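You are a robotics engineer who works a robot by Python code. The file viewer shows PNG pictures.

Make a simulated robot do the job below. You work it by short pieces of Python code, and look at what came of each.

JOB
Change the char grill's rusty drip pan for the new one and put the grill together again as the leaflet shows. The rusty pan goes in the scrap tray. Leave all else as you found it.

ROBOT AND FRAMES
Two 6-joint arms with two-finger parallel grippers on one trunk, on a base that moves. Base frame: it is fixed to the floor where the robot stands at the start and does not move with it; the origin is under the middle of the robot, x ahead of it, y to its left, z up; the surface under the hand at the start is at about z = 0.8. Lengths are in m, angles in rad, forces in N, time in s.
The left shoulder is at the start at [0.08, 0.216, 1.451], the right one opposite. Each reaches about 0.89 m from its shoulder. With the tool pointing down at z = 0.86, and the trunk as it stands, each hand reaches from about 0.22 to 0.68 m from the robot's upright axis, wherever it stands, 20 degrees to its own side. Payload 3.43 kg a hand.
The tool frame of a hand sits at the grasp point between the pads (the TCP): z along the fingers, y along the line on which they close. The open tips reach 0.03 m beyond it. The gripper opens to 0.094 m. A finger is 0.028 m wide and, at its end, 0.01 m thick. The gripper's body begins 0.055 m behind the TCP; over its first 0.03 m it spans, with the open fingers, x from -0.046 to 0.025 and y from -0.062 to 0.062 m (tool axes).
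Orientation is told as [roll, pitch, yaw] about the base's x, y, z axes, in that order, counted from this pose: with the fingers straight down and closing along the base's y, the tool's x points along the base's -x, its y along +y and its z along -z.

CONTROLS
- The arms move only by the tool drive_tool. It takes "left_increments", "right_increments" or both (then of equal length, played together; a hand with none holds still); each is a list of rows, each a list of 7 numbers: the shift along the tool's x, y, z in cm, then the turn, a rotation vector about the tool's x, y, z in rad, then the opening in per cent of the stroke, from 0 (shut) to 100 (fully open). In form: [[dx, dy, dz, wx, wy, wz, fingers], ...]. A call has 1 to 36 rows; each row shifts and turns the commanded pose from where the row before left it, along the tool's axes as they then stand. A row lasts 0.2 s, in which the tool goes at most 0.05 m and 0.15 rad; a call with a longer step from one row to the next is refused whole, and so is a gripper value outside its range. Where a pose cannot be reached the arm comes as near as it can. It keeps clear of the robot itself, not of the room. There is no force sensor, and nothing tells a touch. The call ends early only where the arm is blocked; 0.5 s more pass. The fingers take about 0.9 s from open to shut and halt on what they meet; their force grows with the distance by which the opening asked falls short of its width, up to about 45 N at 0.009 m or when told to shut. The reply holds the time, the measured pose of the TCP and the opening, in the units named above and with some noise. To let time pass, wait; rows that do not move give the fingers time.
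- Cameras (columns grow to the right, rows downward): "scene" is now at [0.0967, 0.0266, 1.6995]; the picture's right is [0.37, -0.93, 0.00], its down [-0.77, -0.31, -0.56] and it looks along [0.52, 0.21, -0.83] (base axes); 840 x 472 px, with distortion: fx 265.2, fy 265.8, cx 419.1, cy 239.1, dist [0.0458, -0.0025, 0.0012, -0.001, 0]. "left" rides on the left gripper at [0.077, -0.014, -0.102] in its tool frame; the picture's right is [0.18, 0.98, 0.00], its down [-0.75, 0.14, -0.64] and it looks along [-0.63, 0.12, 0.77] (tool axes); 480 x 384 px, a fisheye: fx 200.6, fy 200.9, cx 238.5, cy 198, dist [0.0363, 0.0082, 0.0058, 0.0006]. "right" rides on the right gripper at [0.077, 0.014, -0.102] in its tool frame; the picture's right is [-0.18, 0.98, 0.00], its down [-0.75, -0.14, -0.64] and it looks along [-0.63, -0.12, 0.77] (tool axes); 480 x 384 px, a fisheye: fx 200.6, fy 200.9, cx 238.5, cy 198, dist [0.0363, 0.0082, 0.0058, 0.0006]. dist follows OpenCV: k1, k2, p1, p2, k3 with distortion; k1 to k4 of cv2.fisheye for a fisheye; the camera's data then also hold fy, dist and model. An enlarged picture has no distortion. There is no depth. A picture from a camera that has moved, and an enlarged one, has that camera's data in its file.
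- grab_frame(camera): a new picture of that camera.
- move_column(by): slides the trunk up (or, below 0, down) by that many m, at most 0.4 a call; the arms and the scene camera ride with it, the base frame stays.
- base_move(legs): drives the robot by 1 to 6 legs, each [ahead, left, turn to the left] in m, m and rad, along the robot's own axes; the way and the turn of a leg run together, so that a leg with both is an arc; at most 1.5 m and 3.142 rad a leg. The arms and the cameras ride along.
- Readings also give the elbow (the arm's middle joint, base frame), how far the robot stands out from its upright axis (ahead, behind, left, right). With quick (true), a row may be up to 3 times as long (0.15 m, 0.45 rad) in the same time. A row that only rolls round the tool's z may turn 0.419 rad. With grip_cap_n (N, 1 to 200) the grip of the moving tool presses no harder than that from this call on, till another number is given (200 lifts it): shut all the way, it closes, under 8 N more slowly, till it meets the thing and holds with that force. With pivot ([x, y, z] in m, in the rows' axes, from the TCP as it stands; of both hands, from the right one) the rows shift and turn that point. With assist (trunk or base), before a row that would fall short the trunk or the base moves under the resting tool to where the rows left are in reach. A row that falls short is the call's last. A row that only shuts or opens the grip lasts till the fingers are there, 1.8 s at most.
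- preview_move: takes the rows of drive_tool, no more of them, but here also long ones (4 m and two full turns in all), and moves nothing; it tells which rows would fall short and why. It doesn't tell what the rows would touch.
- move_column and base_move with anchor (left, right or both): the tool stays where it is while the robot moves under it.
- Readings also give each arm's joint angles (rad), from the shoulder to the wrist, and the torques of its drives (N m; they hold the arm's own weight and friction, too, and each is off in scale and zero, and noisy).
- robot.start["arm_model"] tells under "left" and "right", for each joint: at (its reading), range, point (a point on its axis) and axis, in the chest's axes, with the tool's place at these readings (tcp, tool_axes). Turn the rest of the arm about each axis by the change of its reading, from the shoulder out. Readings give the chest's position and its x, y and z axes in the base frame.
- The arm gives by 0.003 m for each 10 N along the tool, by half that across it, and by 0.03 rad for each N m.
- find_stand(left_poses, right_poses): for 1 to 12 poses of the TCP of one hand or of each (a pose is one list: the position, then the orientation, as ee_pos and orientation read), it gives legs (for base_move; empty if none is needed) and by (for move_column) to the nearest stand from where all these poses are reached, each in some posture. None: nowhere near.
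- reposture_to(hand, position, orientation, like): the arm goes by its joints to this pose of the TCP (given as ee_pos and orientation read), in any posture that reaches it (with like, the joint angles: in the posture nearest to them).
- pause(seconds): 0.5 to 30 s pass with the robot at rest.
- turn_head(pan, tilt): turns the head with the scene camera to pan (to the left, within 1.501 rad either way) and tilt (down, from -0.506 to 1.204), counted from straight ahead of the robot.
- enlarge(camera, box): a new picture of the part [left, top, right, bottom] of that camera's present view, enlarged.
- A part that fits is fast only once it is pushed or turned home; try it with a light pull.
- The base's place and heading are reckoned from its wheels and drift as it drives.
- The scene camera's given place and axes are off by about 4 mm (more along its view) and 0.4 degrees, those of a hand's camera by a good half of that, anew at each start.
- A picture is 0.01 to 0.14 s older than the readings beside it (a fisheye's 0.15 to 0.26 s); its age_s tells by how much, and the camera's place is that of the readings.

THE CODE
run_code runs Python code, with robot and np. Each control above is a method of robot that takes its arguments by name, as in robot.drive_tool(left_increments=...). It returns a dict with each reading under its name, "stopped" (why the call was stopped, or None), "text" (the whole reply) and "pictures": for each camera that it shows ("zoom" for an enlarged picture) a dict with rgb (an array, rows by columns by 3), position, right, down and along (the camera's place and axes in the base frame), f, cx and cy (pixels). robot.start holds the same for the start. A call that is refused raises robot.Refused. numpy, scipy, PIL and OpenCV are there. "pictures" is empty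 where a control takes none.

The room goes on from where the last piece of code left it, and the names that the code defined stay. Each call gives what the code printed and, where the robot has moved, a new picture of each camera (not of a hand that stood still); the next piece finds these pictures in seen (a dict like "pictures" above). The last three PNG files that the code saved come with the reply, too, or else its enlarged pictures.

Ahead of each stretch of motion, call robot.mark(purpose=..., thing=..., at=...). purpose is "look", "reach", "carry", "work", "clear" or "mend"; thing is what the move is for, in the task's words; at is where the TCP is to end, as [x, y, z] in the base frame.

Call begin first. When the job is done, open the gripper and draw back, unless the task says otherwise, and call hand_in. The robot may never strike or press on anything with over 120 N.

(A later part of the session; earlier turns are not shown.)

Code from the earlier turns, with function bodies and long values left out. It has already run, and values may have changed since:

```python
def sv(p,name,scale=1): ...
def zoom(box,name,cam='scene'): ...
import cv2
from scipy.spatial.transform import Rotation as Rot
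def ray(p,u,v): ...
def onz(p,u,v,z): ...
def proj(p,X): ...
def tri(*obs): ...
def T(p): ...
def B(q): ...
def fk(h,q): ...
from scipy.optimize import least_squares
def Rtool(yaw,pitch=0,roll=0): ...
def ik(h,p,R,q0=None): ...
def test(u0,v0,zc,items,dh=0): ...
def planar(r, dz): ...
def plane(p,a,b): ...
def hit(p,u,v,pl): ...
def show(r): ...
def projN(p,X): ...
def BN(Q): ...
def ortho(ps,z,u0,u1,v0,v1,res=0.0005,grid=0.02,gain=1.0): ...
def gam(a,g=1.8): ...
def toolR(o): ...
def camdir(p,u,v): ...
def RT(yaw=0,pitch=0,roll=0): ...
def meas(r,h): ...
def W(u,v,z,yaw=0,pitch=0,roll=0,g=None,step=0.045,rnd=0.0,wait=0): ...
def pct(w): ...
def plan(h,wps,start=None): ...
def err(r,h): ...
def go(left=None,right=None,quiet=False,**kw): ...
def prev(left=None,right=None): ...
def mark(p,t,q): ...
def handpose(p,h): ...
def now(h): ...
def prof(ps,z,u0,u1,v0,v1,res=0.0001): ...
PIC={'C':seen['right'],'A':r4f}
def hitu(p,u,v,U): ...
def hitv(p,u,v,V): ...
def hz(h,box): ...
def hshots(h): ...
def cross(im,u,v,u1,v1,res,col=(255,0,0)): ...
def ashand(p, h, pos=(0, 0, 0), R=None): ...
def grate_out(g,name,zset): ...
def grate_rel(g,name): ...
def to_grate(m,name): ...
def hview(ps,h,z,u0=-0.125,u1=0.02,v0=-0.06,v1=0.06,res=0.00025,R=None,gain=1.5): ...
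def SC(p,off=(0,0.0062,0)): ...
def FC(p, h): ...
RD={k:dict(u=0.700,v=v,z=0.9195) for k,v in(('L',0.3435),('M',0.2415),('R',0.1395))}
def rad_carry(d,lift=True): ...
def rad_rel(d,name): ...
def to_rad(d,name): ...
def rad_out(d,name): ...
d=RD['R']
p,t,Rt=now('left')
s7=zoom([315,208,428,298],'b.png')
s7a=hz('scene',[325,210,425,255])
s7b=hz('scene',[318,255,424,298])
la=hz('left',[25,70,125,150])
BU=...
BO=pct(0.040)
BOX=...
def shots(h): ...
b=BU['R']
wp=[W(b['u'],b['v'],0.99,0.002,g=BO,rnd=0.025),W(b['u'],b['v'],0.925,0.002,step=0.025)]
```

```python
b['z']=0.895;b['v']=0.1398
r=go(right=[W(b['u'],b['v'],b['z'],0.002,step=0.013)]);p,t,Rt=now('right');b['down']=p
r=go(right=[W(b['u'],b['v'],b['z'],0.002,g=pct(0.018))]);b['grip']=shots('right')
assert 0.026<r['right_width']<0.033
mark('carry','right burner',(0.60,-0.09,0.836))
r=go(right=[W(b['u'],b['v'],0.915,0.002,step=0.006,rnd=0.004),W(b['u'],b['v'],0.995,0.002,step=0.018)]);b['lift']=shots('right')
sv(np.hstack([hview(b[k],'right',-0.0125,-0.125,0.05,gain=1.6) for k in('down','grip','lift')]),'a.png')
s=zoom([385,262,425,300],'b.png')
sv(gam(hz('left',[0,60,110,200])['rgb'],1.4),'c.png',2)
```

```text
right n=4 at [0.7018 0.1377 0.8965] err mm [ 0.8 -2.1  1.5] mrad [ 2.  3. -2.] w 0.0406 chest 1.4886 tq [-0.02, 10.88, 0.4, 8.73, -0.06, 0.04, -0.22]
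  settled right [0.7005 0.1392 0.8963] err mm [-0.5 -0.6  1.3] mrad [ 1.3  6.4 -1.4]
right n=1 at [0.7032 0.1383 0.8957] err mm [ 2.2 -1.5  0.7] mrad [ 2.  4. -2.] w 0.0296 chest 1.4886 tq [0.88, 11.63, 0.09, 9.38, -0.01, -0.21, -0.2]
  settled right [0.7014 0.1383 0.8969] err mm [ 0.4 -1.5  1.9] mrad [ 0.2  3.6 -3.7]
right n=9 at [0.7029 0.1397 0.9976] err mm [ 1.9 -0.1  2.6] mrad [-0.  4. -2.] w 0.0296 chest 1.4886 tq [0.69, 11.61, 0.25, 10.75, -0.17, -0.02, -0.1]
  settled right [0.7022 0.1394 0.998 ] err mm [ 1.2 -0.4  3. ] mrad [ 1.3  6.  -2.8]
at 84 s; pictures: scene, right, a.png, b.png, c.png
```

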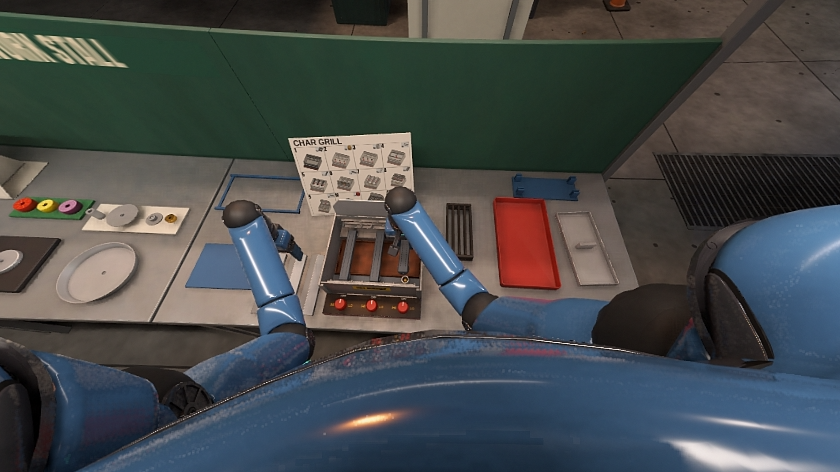

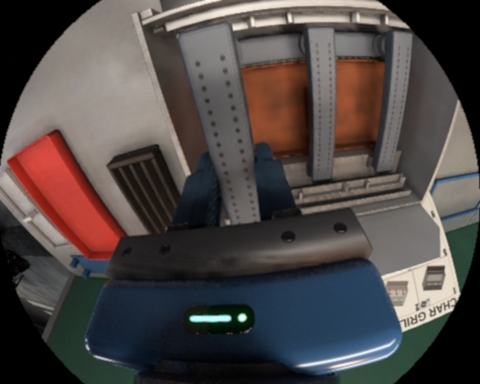

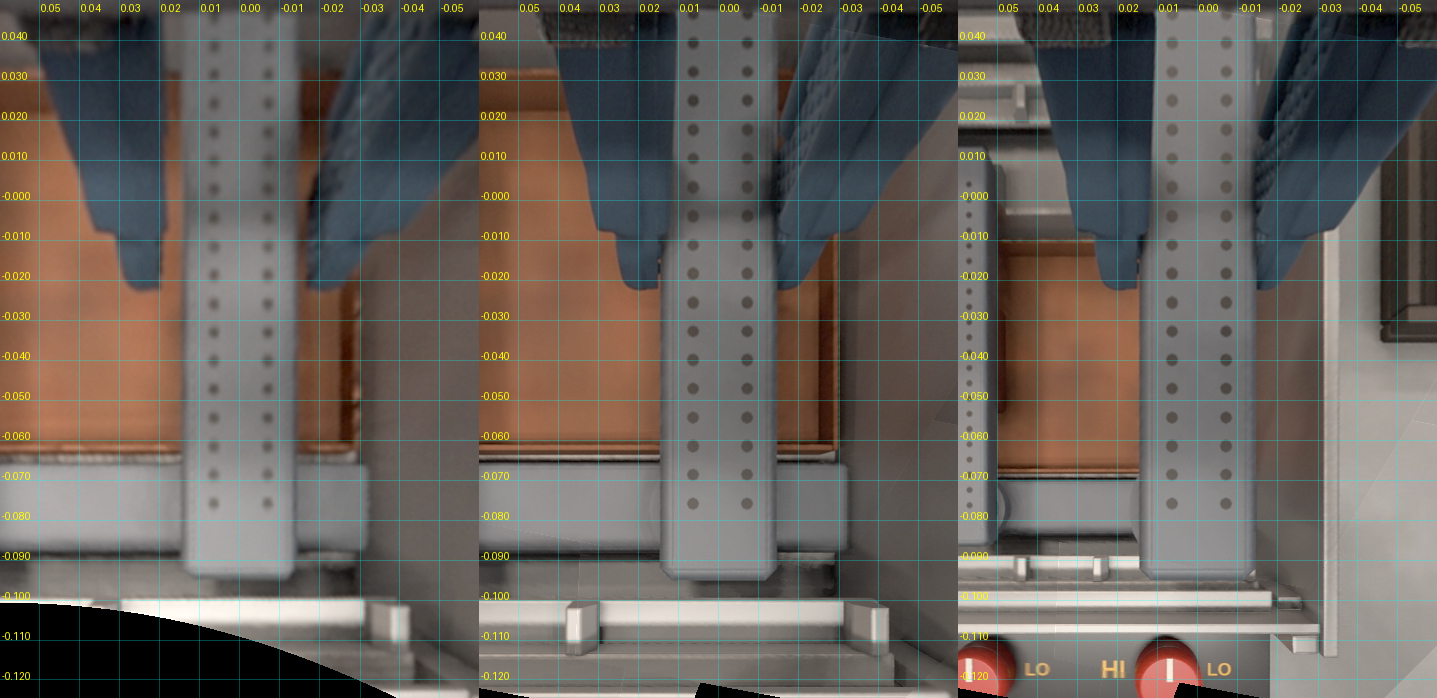

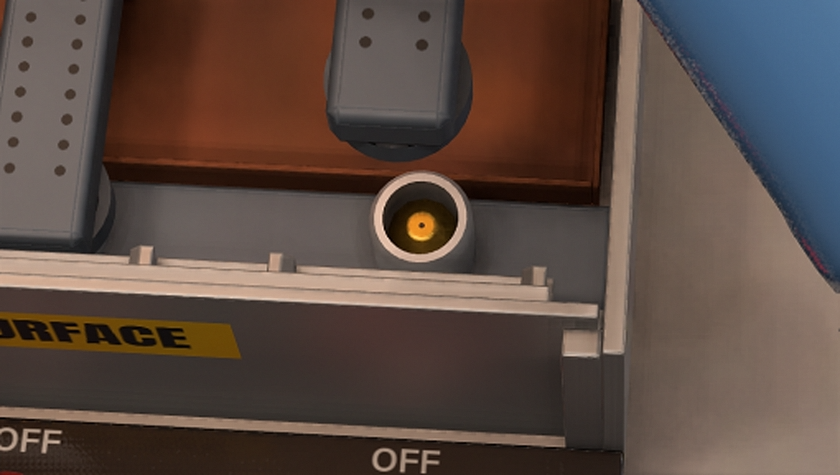

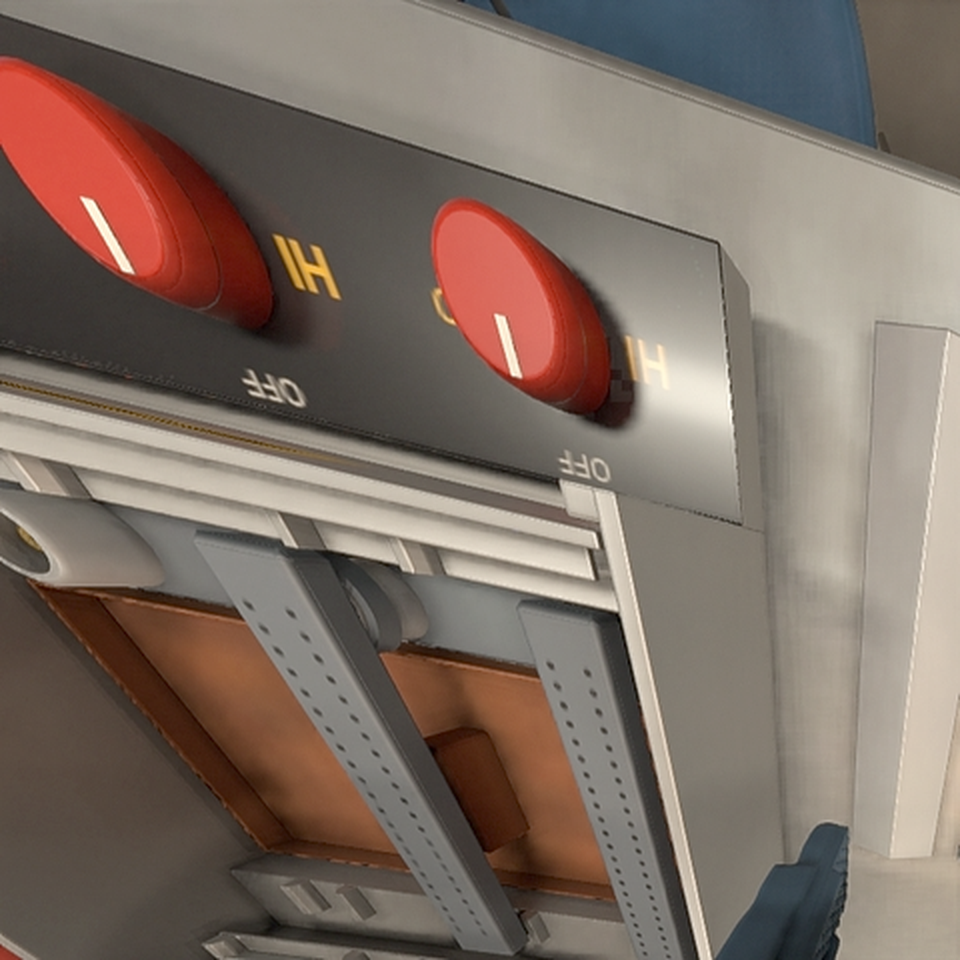

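```python
sb=SC(s)
top=T(onz(sb,395,28,0.9845));print('holes mid',top)
U=top[0]-0.0036-0.0188
for n,(u,v) in dict(topedge=(390,122),bot=(390,143),ring=(395,162)).items(): print(n,hitu(sb,u,v,U))
print('ring sides',T(onz(sb,325,84,0.965)),T(onz(sb,472,92,0.965)))
print('shutter',T(onz(sb,371,217,0.862)),T(onz(sb,467,220,0.862)),T(onz(sb,420,171,0.862)),T(onz(sb,418,265,0.862)))
lw=robot.grab_frame(camera='left')['pictures']['left']
print(proj(lw,B((0.625,0.14,0.96))),proj(lw,B((0.79,0.14,0.97))))
e=hz('left',[0,120,60,260]);sv(gam(e['rgb'],1.4),'a.png',2)
e2=zoom([390,262,416,285],'b.png')
```

```text
holes mid [0.6319 0.1397 0.9845]
topedge [0.6095 0.1392 0.9808]
bot [0.6095 0.1401 0.966 ]
ring [0.6095 0.1396 0.9523]
ring sides [0.624  0.1572 0.965 ] [0.6239 0.1213 0.965 ]
shutter [0.6248 0.1522 0.862 ] [0.6254 0.1262 0.862 ] [0.6386 0.14   0.862 ] [0.6121 0.1385 0.862 ]
[-49.078  119.2147] [  0.6573 220.3339]
at 84 s; pictures: a.png, b.png
```

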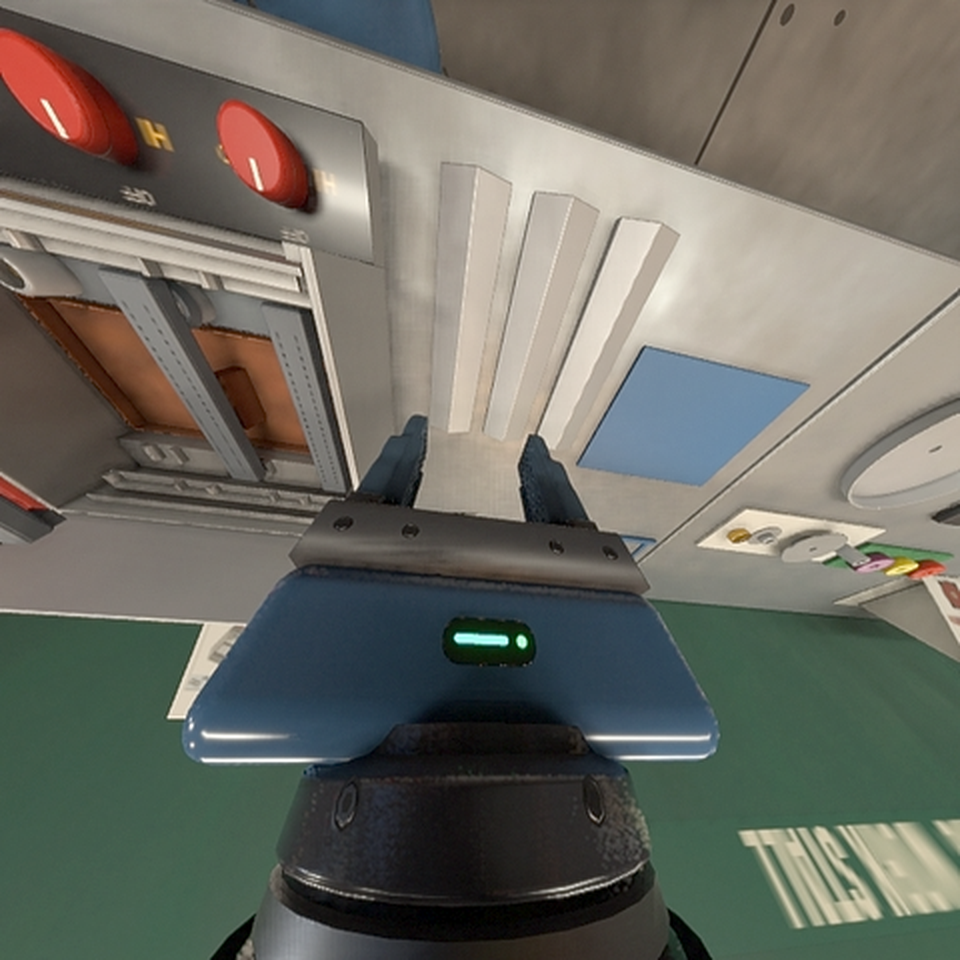

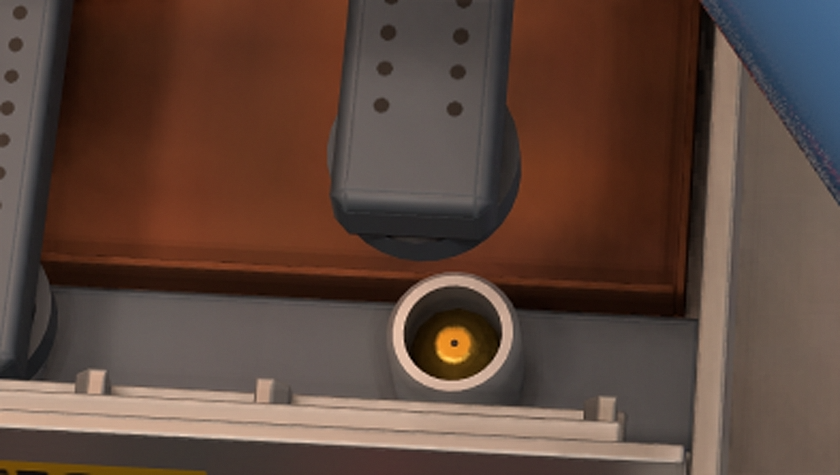

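```python
BP=0.08
BU['R']['set']=(0.60,-0.095,0.8355);BU['M']['set']=(0.60,-0.02,0.8355)
def bur_carry(b,lift=True):
    su,sv_,sz=b['set']
    wp=([W(b['u'],b['v'],0.915,0.002,step=0.006,rnd=0.004),W(b['u'],b['v'],0.997,0.002,step=0.018,rnd=0.012)] if lift else [])
    wp+=[W(0.66,0.0,0.997,0.002,0.02,rnd=0.03),W(su,sv_,sz+0.07,0.002,BP,rnd=0.03),W(su,sv_,sz+0.016,0.002,BP,step=0.025,rnd=0.005),W(su,sv_,sz,0.002,BP,step=0.008)]
    prev(right=wp);r=go(right=wp);b['held']=shots('right')
    assert 0.026<r['right_width']<0.033
def bur_rel(b,name):
    mark('clear',name,(*b['set'][:2],b['set'][2]+0.04))
    r=go(right=[W(*b['set'],0.002,BP,g=BO)]);b['rel']=shots('right')
b=BU['R'];bur_carry(b,False)
e2=zoom([440,270,490,325],'b.png')
bur_rel(b,'right burner')
sv(np.hstack([hview(b[k],'right',-0.0125,-0.125,0.05,gain=1.6) for k in('lift','held','rel')]),'a.png')
e3=zoom([440,270,490,325],'c.png')
```

```text
right 12 every row is in reach
right n=12 at [ 0.6021 -0.0931  0.8422] err mm [2.1 1.9 6.7] mrad [ -2.  -27.   -0.9] w 0.0297 chest 1.4887 tq [0.22, 2.08, 0.29, 5.54, -0.05, -0.58, -0.12]
  settled right [ 0.599  -0.094   0.8405] err mm [-1.  1.  5.] mrad [ -1.5 -25.   -1.9]
right n=1 at [ 0.599  -0.0947  0.8383] err mm [-1.   0.3  2.8] mrad [ 8.   0.  -0.6] w 0.0395 chest 1.4886 tq [0.57, 3.64, 0.52, 8.35, -0.03, -0.3, -0.18]
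  settled right [ 0.5979 -0.0945  0.8366] err mm [-2.1  0.5  1.1] mrad [ 4.7  0.3 -1.7]
at 88 s; pictures: scene, right, b.png, a.png, c.png
```

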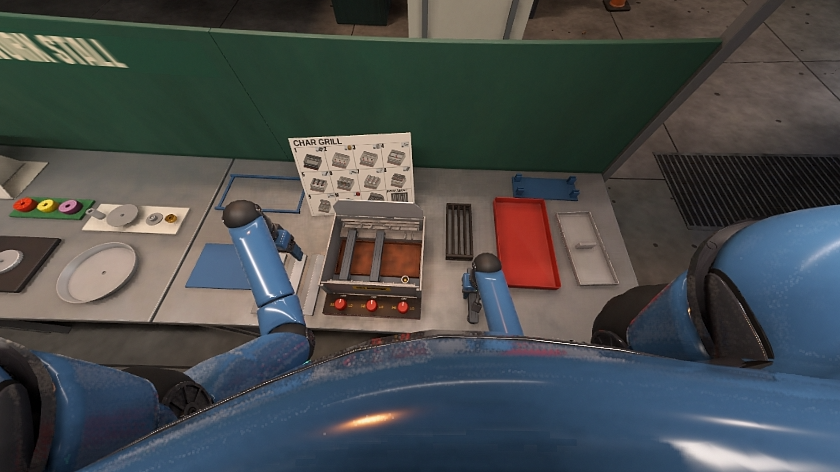

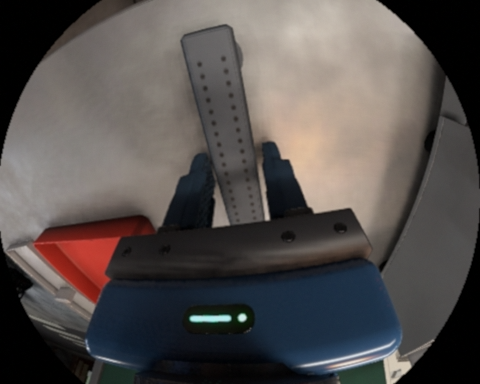

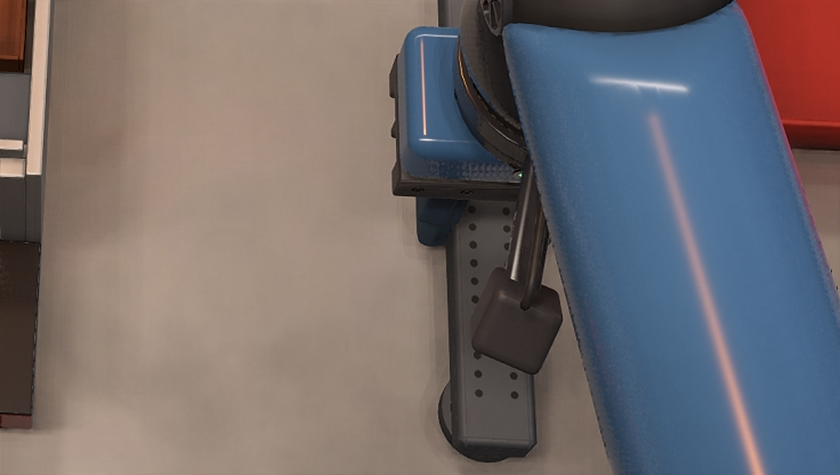

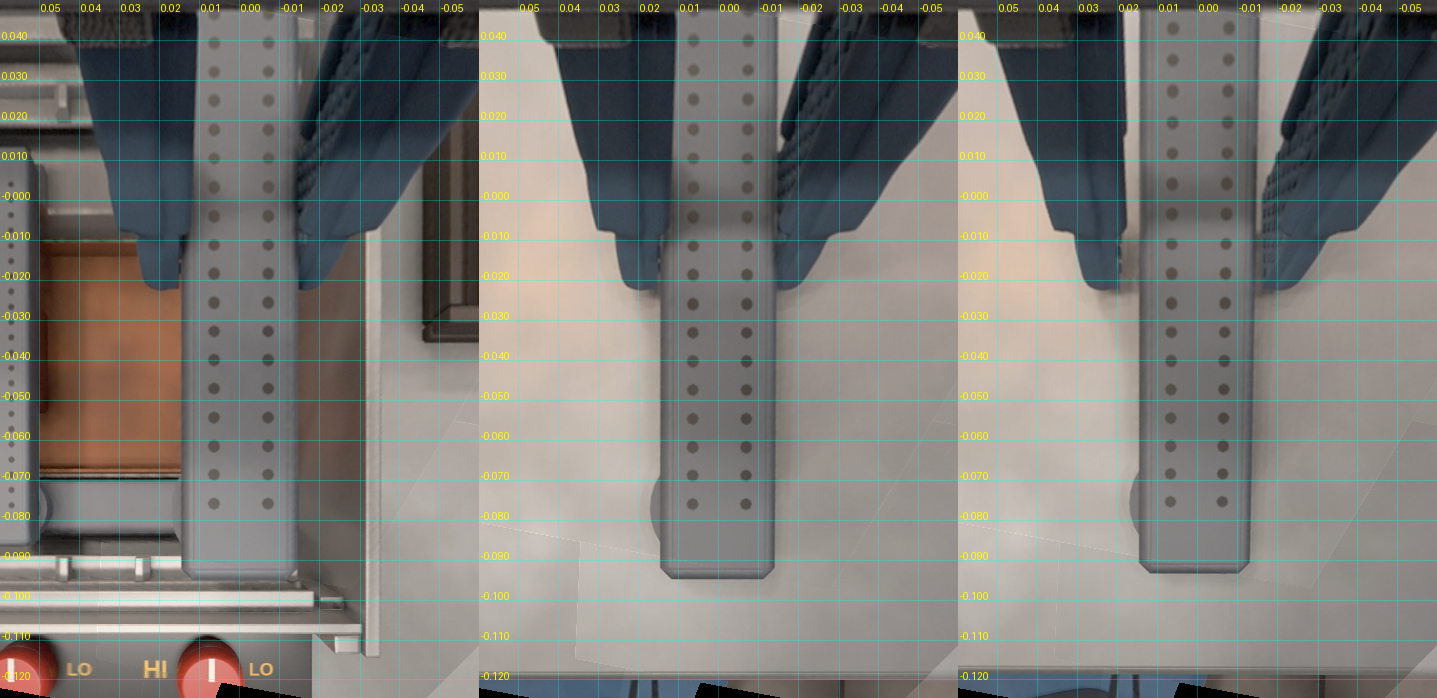

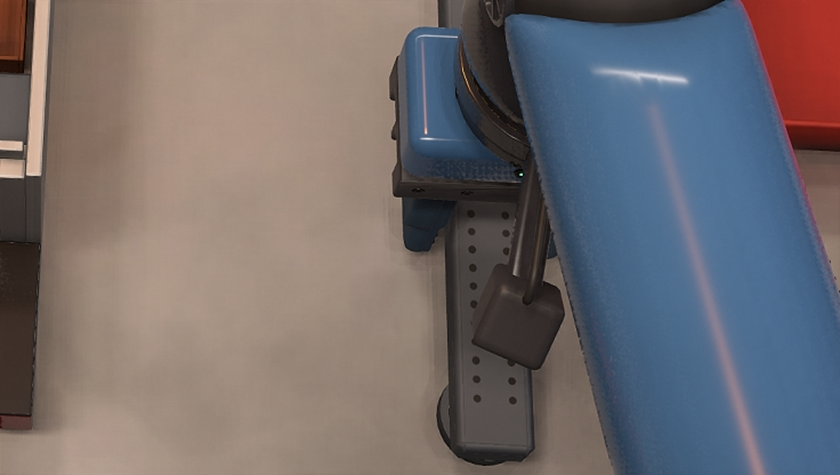

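```python
HP=0.00722;HW=0.0137
def holes(ps,h,z,vc=0.0,u0=-0.085,u1=0.045,uref=-0.076):
    # port holes in the hand's frame -> rigid fit; returns first-hole midpoint and roll,pitch,yaw relative to the hand
    qs=[ashand(p,h) for p in ps];res=0.0001
    im=np.array(ortho(qs,z,u0,u1,vc-0.012,vc+0.012,res,grid=0)).astype(float).mean(2)
    d=cv2.GaussianBlur(im,(0,0),8)/cv2.GaussianBlur(im,(0,0),22)
    mn=cv2.erode(d,np.ones((51,51)));ys,xs=np.nonzero((d==mn)&(d<0.88))
    P=np.array([[u1-y*res,vc+0.012-x*res,z] for y,x in zip(ys,xs) if 15<x<225 and 15<y<im.shape[0]-15])
    L=P[P[:,1]>vc];Rr=P[P[:,1]<=vc];obs=[]
    for S_,s in((L,1),(Rr,-1)):
        S_=S_[np.argsort(S_[:,0])];S_=S_[np.abs(S_[:,1]-np.median(S_[:,1]))<0.002];k=0
        for i,q in enumerate(S_):
            if i: k+=int(round((q[0]-S_[i-1][0])/HP))
            obs.append((k,s,q))
    o=T(qs[0]['position'])
    def f(x):
        R=Rot.from_euler('xyz',x[3:]).as_matrix();e=[]
        for k,s,q in obs:
            X=x[:3]+R@np.array([k*HP,s*HW/2,0]);Y=o+(X-o)*(z-o[2])/(X[2]-o[2]);e+=list((Y-q)[:2])
        return np.array(e+[x[3]*1e-3])
    s=least_squares(f,[uref,vc,z,0,0,0],loss='soft_l1',f_scale=2e-4)
    print(len(obs),'hole0 mm',np.round(s.x[:3]*1e3,1),'rpy mrad',np.round(s.x[3:]*1e3,1),'rms',round(np.sqrt(np.mean(s.fun**2))*1e3,2));return s.x
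for k in('grip','lift','held','rel'): b['x'+k]=holes(b[k],'right',-0.0125)
holes(b['hov'],'right',-0.0425)
```

```text
34 hole0 mm [-75.7  -0.3 -13.6] rpy mrad [-4.4 -6.1  0. ] rms 0.05
34 hole0 mm [-75.7  -0.3 -13.7] rpy mrad [-3.2 -6.7 -0.2] rms 0.06
34 hole0 mm [-75.8  -0.3 -15.3] rpy mrad [  1.3 -26.9  -0.4] rms 0.06
34 hole0 mm [-75.2  -0.2 -18.3] rpy mrad [ -5.6 -75.9  -0.4] rms 0.05
34 hole0 mm [-75.3  -0.  -44.1] rpy mrad [-0.6 -8.6  0.5] rms 0.05
at 88 s; pictures: none, as the robot has not moved
```

```python
BP=0.0
BU['M']['set']=(0.60,-0.02,0.8357)
b=BU['M'];b['z']=0.895
mark('reach','middle burner',(b['u'],b['v'],b['z']))
wp=[W(0.60,-0.095,0.88,0.002,0.04,step=0.02,rnd=0.02),W(0.66,-0.02,0.995,0.002,rnd=0.04),W(b['u'],b['v'],0.99,0.002,rnd=0.025),W(b['u'],b['v'],0.925,0.002,step=0.025)]
prev(right=wp);r=go(right=wp);b['hov']=shots('right')
x=holes(b['hov'],'right',-0.0435)
sv(hview(b['hov'],'right',-0.064,-0.125,0.125,-0.15,0.13,0.00025,gain=1.6),'a.png')
e3=zoom([450,265,500,325],'c.png')
```

```text
right 15 every row is in reach
right n=15 at [0.7038 0.2399 0.928 ] err mm [ 2.8 -2.1  3. ] mrad [ 4.  4. -3.] w 0.0395 chest 1.4886 tq [0.6, 12.71, 0.09, 9.64, -0.11, -0.11, -0.16]
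  settled right [0.7025 0.242  0.9278] err mm [1.5 0.  2.8] mrad [ 3.1  4.1 -1.8]
34 hole0 mm [-77.   -0.8 -44.8] rpy mrad [ 0.3 -6.1 -0.3] rms 0.05
at 92 s; pictures: scene, right, a.png, c.png
```

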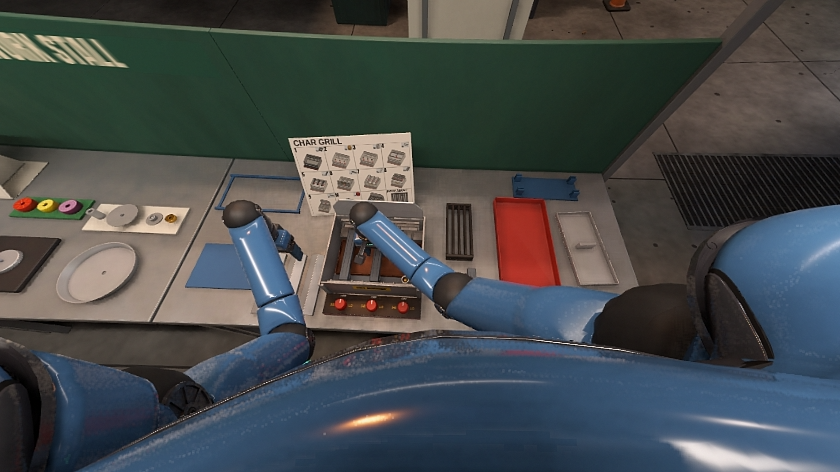

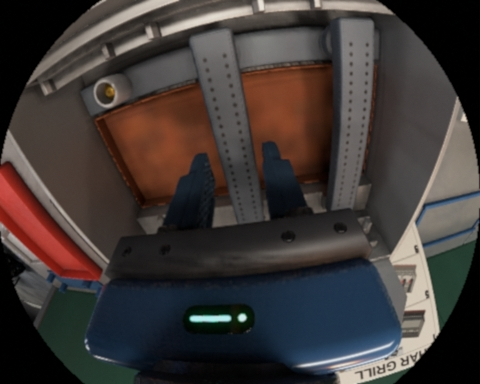

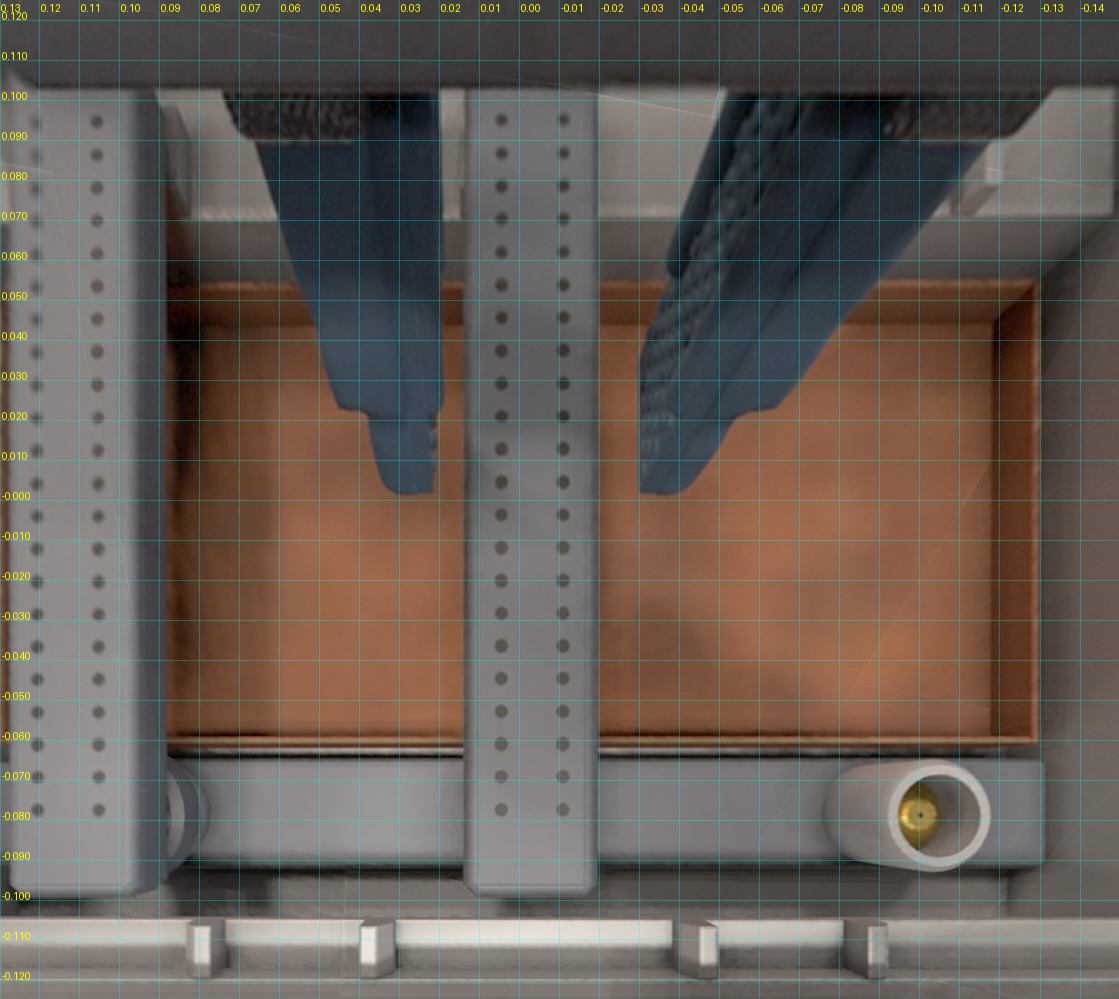

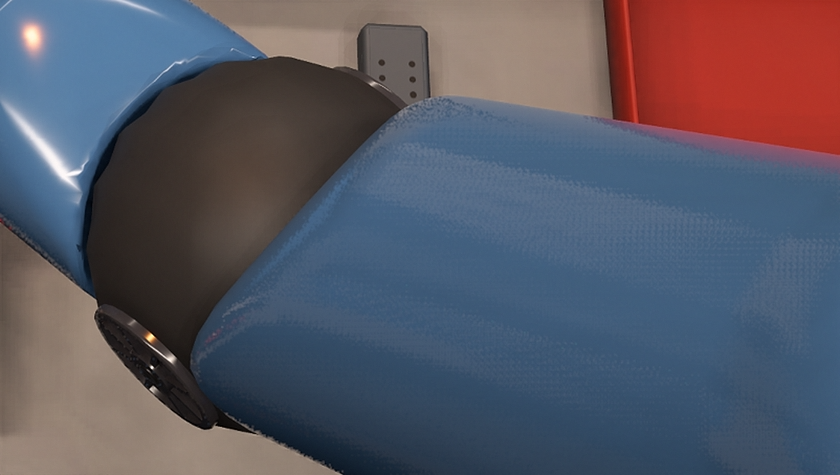

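```python
b['u']=0.6998;b['v']=0.2414
r=go(right=[W(b['u'],b['v'],b['z'],0.002,step=0.013)])
r=go(right=[W(b['u'],b['v'],b['z'],0.002,g=pct(0.018))]);b['grip']=shots('right');b['xgrip']=holes(b['grip'],'right',-0.0135)
assert 0.026<r['right_width']<0.033
mark('carry','middle burner',b['set'])
bur_carry(b);b['xheld']=holes(b['held'],'right',-0.0135)
bur_rel(b,'middle burner');b['xrel']=holes(b['rel'],'right',-0.0135)
c=BU['L']
mark('reach','left burner',(c['u'],c['v'],0.894))
wl=[W(c['u'],c['v'],0.99,0,g=BO,rnd=0.025),W(c['u'],c['v'],0.925,0,step=0.025)]
wr=[W(0.60,-0.02,0.88,0.002,step=0.02,rnd=0.02),W(0.66,-0.02,0.995,0.002)]
prev(left=wl,right=wr);r=go(left=wl,right=wr);c['hov']=shots('left');x=holes(c['hov'],'left',-0.0435)
sv(hview(c['hov'],'left',-0.064,-0.125,0.125,-0.23,0.06,0.00025,gain=1.6),'a.png')
```

```text
right n=4 at [0.7011 0.2409 0.8976] err mm [ 1.3 -0.5  2.6] mrad [ 4.  4. -3.] w 0.0395 chest 1.4886 tq [0.59, 13.25, 0.1, 8.74, -0.12, 0.0, -0.15]
right n=1 at [0.7014 0.2409 0.8972] err mm [ 1.6 -0.5  2.2] mrad [ 3.  6. -3.] w 0.0294 chest 1.4886 tq [0.47, 13.76, 0.3, 8.86, -0.08, -0.08, -0.08]
  settled right [0.7013 0.2413 0.8956] err mm [ 1.5 -0.1  0.6] mrad [ 4.8  5.3 -2.9]
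34 hole0 mm [-76.   -0.2 -13.9] rpy mrad [-2.1 -5.2 -0.1] rms 0.16
right 21 every row is in reach
right n=21 at [ 0.6002 -0.0199  0.8389] err mm [0.2 0.1 3.2] mrad [ 0.  6. -6.] w 0.0295 chest 1.4887 tq [-0.23, 4.0, 0.11, 9.67, -0.23, 0.27, -0.01]
  settled right [ 0.5979 -0.0196  0.8385] err mm [-2.1  0.4  2.8] mrad [ 1.   6.6 -3.3]
34 hole0 mm [-75.9  -0.3 -14. ] rpy mrad [ 1.3 -5.2  0.1] rms 0.06
right n=1 at [ 0.6004 -0.0199  0.8387] err mm [0.4 0.1 3. ] mrad [ 0.  6. -4.] w 0.0403 chest 1.4886 tq [0.71, 3.83, 0.78, 8.57, -0.15, -0.1, -0.11]
  settled right [ 0.5981 -0.0196  0.8382] err mm [-1.9  0.4  2.5] mrad [ 0.8  6.7 -3. ]
34 hole0 mm [-76.3  -0.5 -13.6] rpy mrad [ 2.2 -5.4  0. ] rms 0.06
left 7 every row is in reach
right 6 every row is in reach
left n=7 at [0.6996 0.3412 0.9258] err mm [-0.4 -0.8  0.8] mrad [-3.  2.  1.] w 0.0401 chest 1.4886 tq [-2.18, 9.94, -0.24, 8.84, 0.05, 0.02, -0.25]
right n=7 at [ 0.6612 -0.0202  0.9971] err mm [ 1.2 -0.2  2.1] mrad [ 0.  6. -4.] w 0.0403 chest 1.4886 tq [0.4, 6.02, 0.57, 9.12, -0.16, -0.13, -0.2]
  settled left [0.6992 0.342  0.9263] err mm [-0.8  0.   1.3] mrad [-2.1  1.1  3.5]
32 hole0 mm [-74.    0.4 -41.8] rpy mrad [-4.5 -7.2  0.8] rms 0.05
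at 102 s; pictures: scene, right, left, a.png
```

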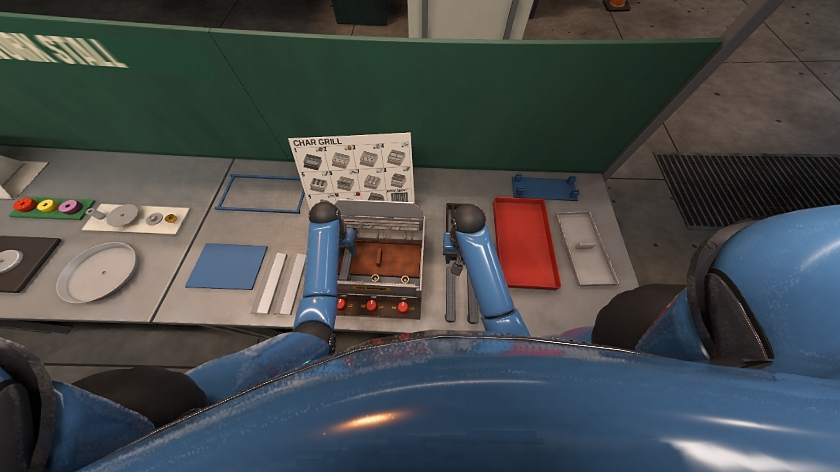

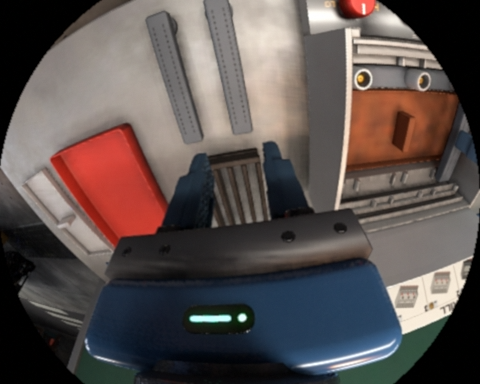

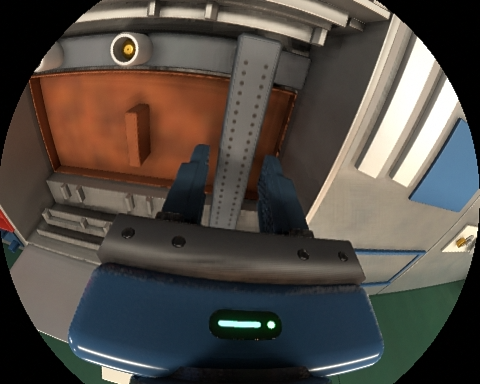

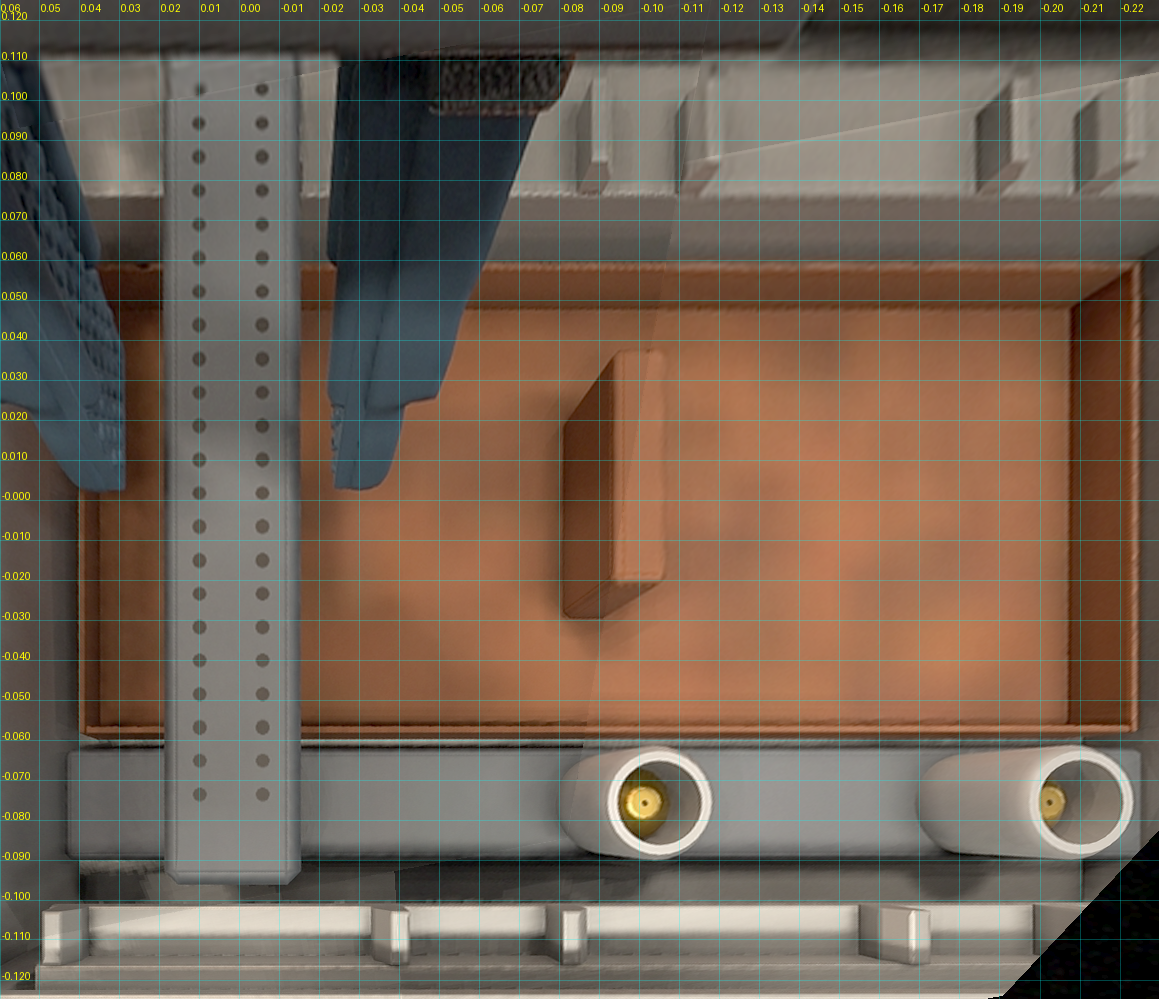

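```python
c['z']=0.896;c['v']=0.3424;c['u']=0.7005
r=go(left=[W(c['u'],c['v'],c['z'],0,step=0.013)])
r=go(left=[W(c['u'],c['v'],c['z'],0,g=pct(0.018))]);c['grip']=shots('left');c['xgrip']=holes(c['grip'],'left',-0.0135)
assert 0.026<r['left_width']<0.033
HOLD=(0.69,0.52,0.997)
mark('carry','left burner',HOLD)
wl=[W(c['u'],c['v'],0.916,0,step=0.006,rnd=0.004),W(c['u'],c['v'],0.997,0,step=0.018,rnd=0.012),W(*HOLD,0)]
prev(left=wl);r=go(left=wl);c['held']=shots('left');c['xheld']=holes(c['held'],'left',-0.0135)
s8=zoom([315,208,428,298],'b.png')
s8a=hz('scene',[335,225,425,262]);s8b=hz('scene',[325,255,424,290])
ortho([SC(s8a),SC(s8b),SC(s8)],0.835,0.60,0.86,0.07,0.42,0.00033,grid=0.01,gain=1.5).save('c.png')
n8=zoom([550,205,625,292],'a.png')
```

```text
left n=4 at [0.7007 0.3426 0.8972] err mm [0.2 0.2 1.2] mrad [-2. -0.  1.] w 0.0401 chest 1.4886 tq [-2.3, 10.45, -0.15, 7.86, 0.03, 0.09, -0.24]
left n=1 at [0.7011 0.3438 0.896 ] err mm [0.6 1.4 0. ] mrad [-3.  2.  1.] w 0.0294 chest 1.4886 tq [-2.22, 10.27, -0.21, 8.57, 0.01, 0.03, -0.27]
  settled left [0.7018 0.3423 0.8957] err mm [ 1.3 -0.1 -0.3] mrad [-0.9  1.2  1.2]
34 hole0 mm [-75.1  -0.2 -12.3] rpy mrad [-0.1 -6.7  1.2] rms 0.06
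left 13 every row is in reach
left n=13 at [0.689  0.5212 0.9978] err mm [-1.   1.2  0.8] mrad [-2.  2.  1.] w 0.0295 chest 1.4886 tq [-2.52, 13.45, -0.18, 10.1, -0.05, 0.03, -0.19]
  settled left [0.6905 0.5207 0.9966] err mm [ 0.5  0.7 -0.4] mrad [-1.6  1.4  1.7]
34 hole0 mm [-75.1  -0.2 -12.2] rpy mrad [-0.2 -5.8  1.1] rms 0.06
at 107 s; pictures: scene, left, b.png, c.png, a.png
```

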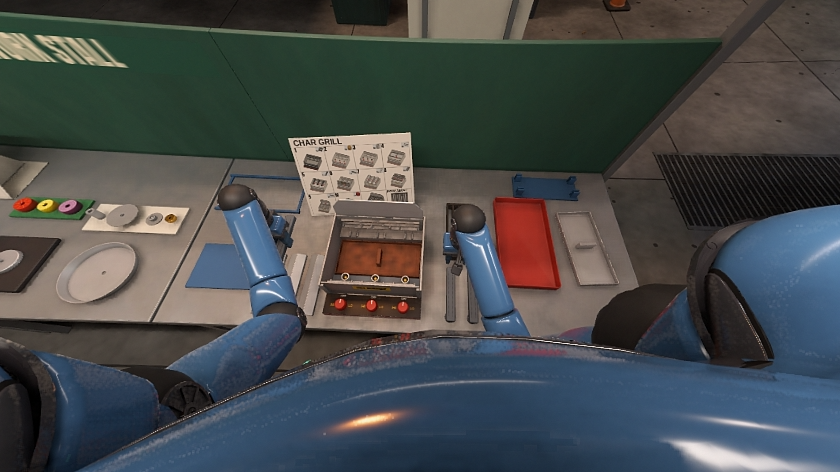

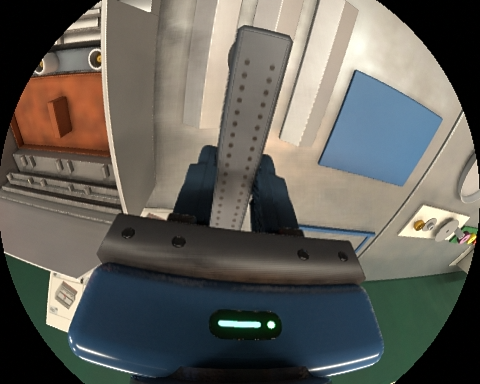

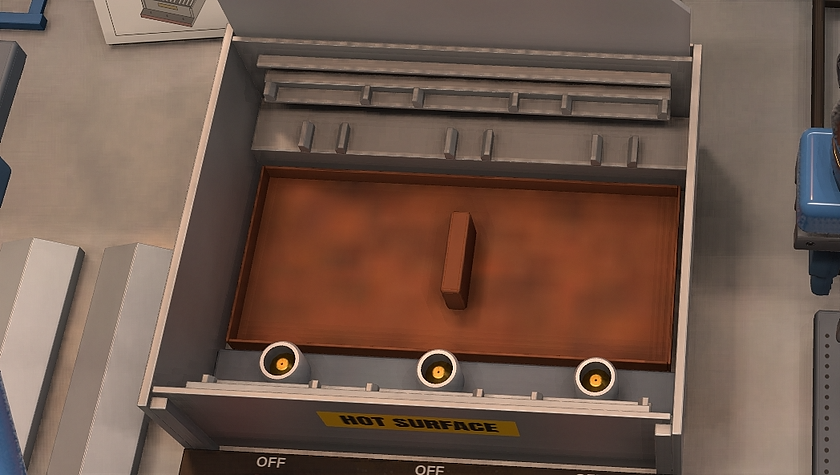

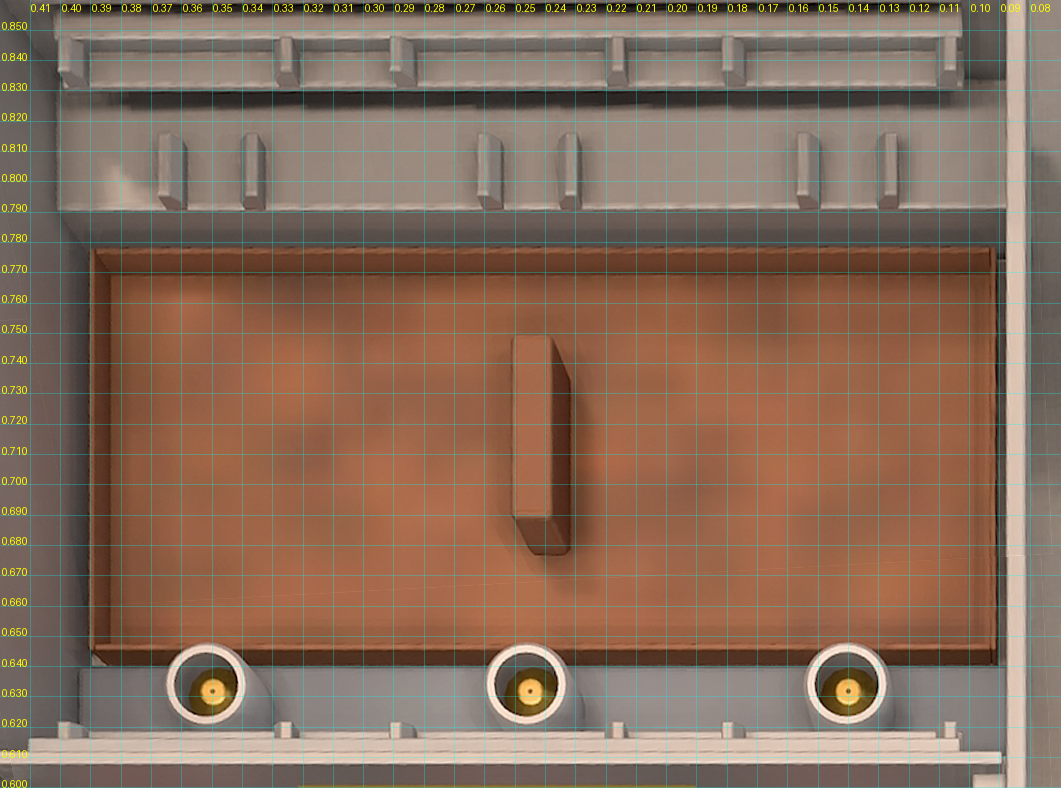

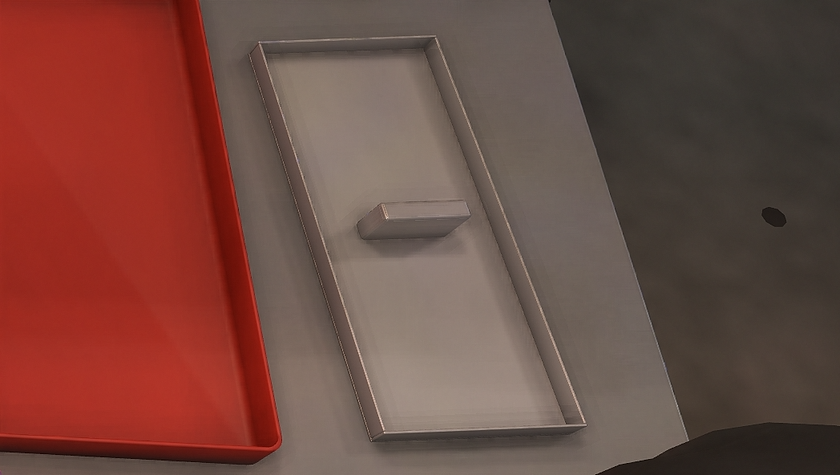

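```python
PN=dict(u=0.7095,v=0.2415,z=0.865)
PO=pct(0.028)
mark('reach','rusty drip pan',(PN['u'],PN['v'],PN['z']))
wp=[W(PN['u'],PN['v'],0.995,0.002,g=PO,rnd=0.03),W(PN['u'],PN['v'],0.90,0.002,step=0.03)]
prev(right=wp);r=go(right=wp);PN['hov']=shots('right')
PN['hov']=PN['hov'][:-1]+[hz('right',[30,40,200,240]),hz('right',[300,20,450,220])]+PN['hov'][-1:]
sv(hview(PN['hov'],'right',0.858-0.902,-0.105,0.09,-0.16,0.16,0.00025,gain=1.6),'a.png')
sv(hview(PN['hov'],'right',0.8415-0.902,-0.105,0.09,-0.16,0.16,0.00025,gain=1.6),'b.png')
```

```text
right 10 every row is in reach
right n=10 at [0.7109 0.2414 0.9039] err mm [ 1.4 -0.1  3.9] mrad [ 2.  5. -7.] w 0.0275 chest 1.4886 tq [0.38, 13.03, 0.21, 9.29, -0.1, -0.09, -0.18]
  settled right [0.7104 0.2409 0.9032] err mm [ 0.9 -0.6  3.2] mrad [ 1.1  7.8 -6.4]
at 109 s; pictures: scene, right, a.png, b.png
```

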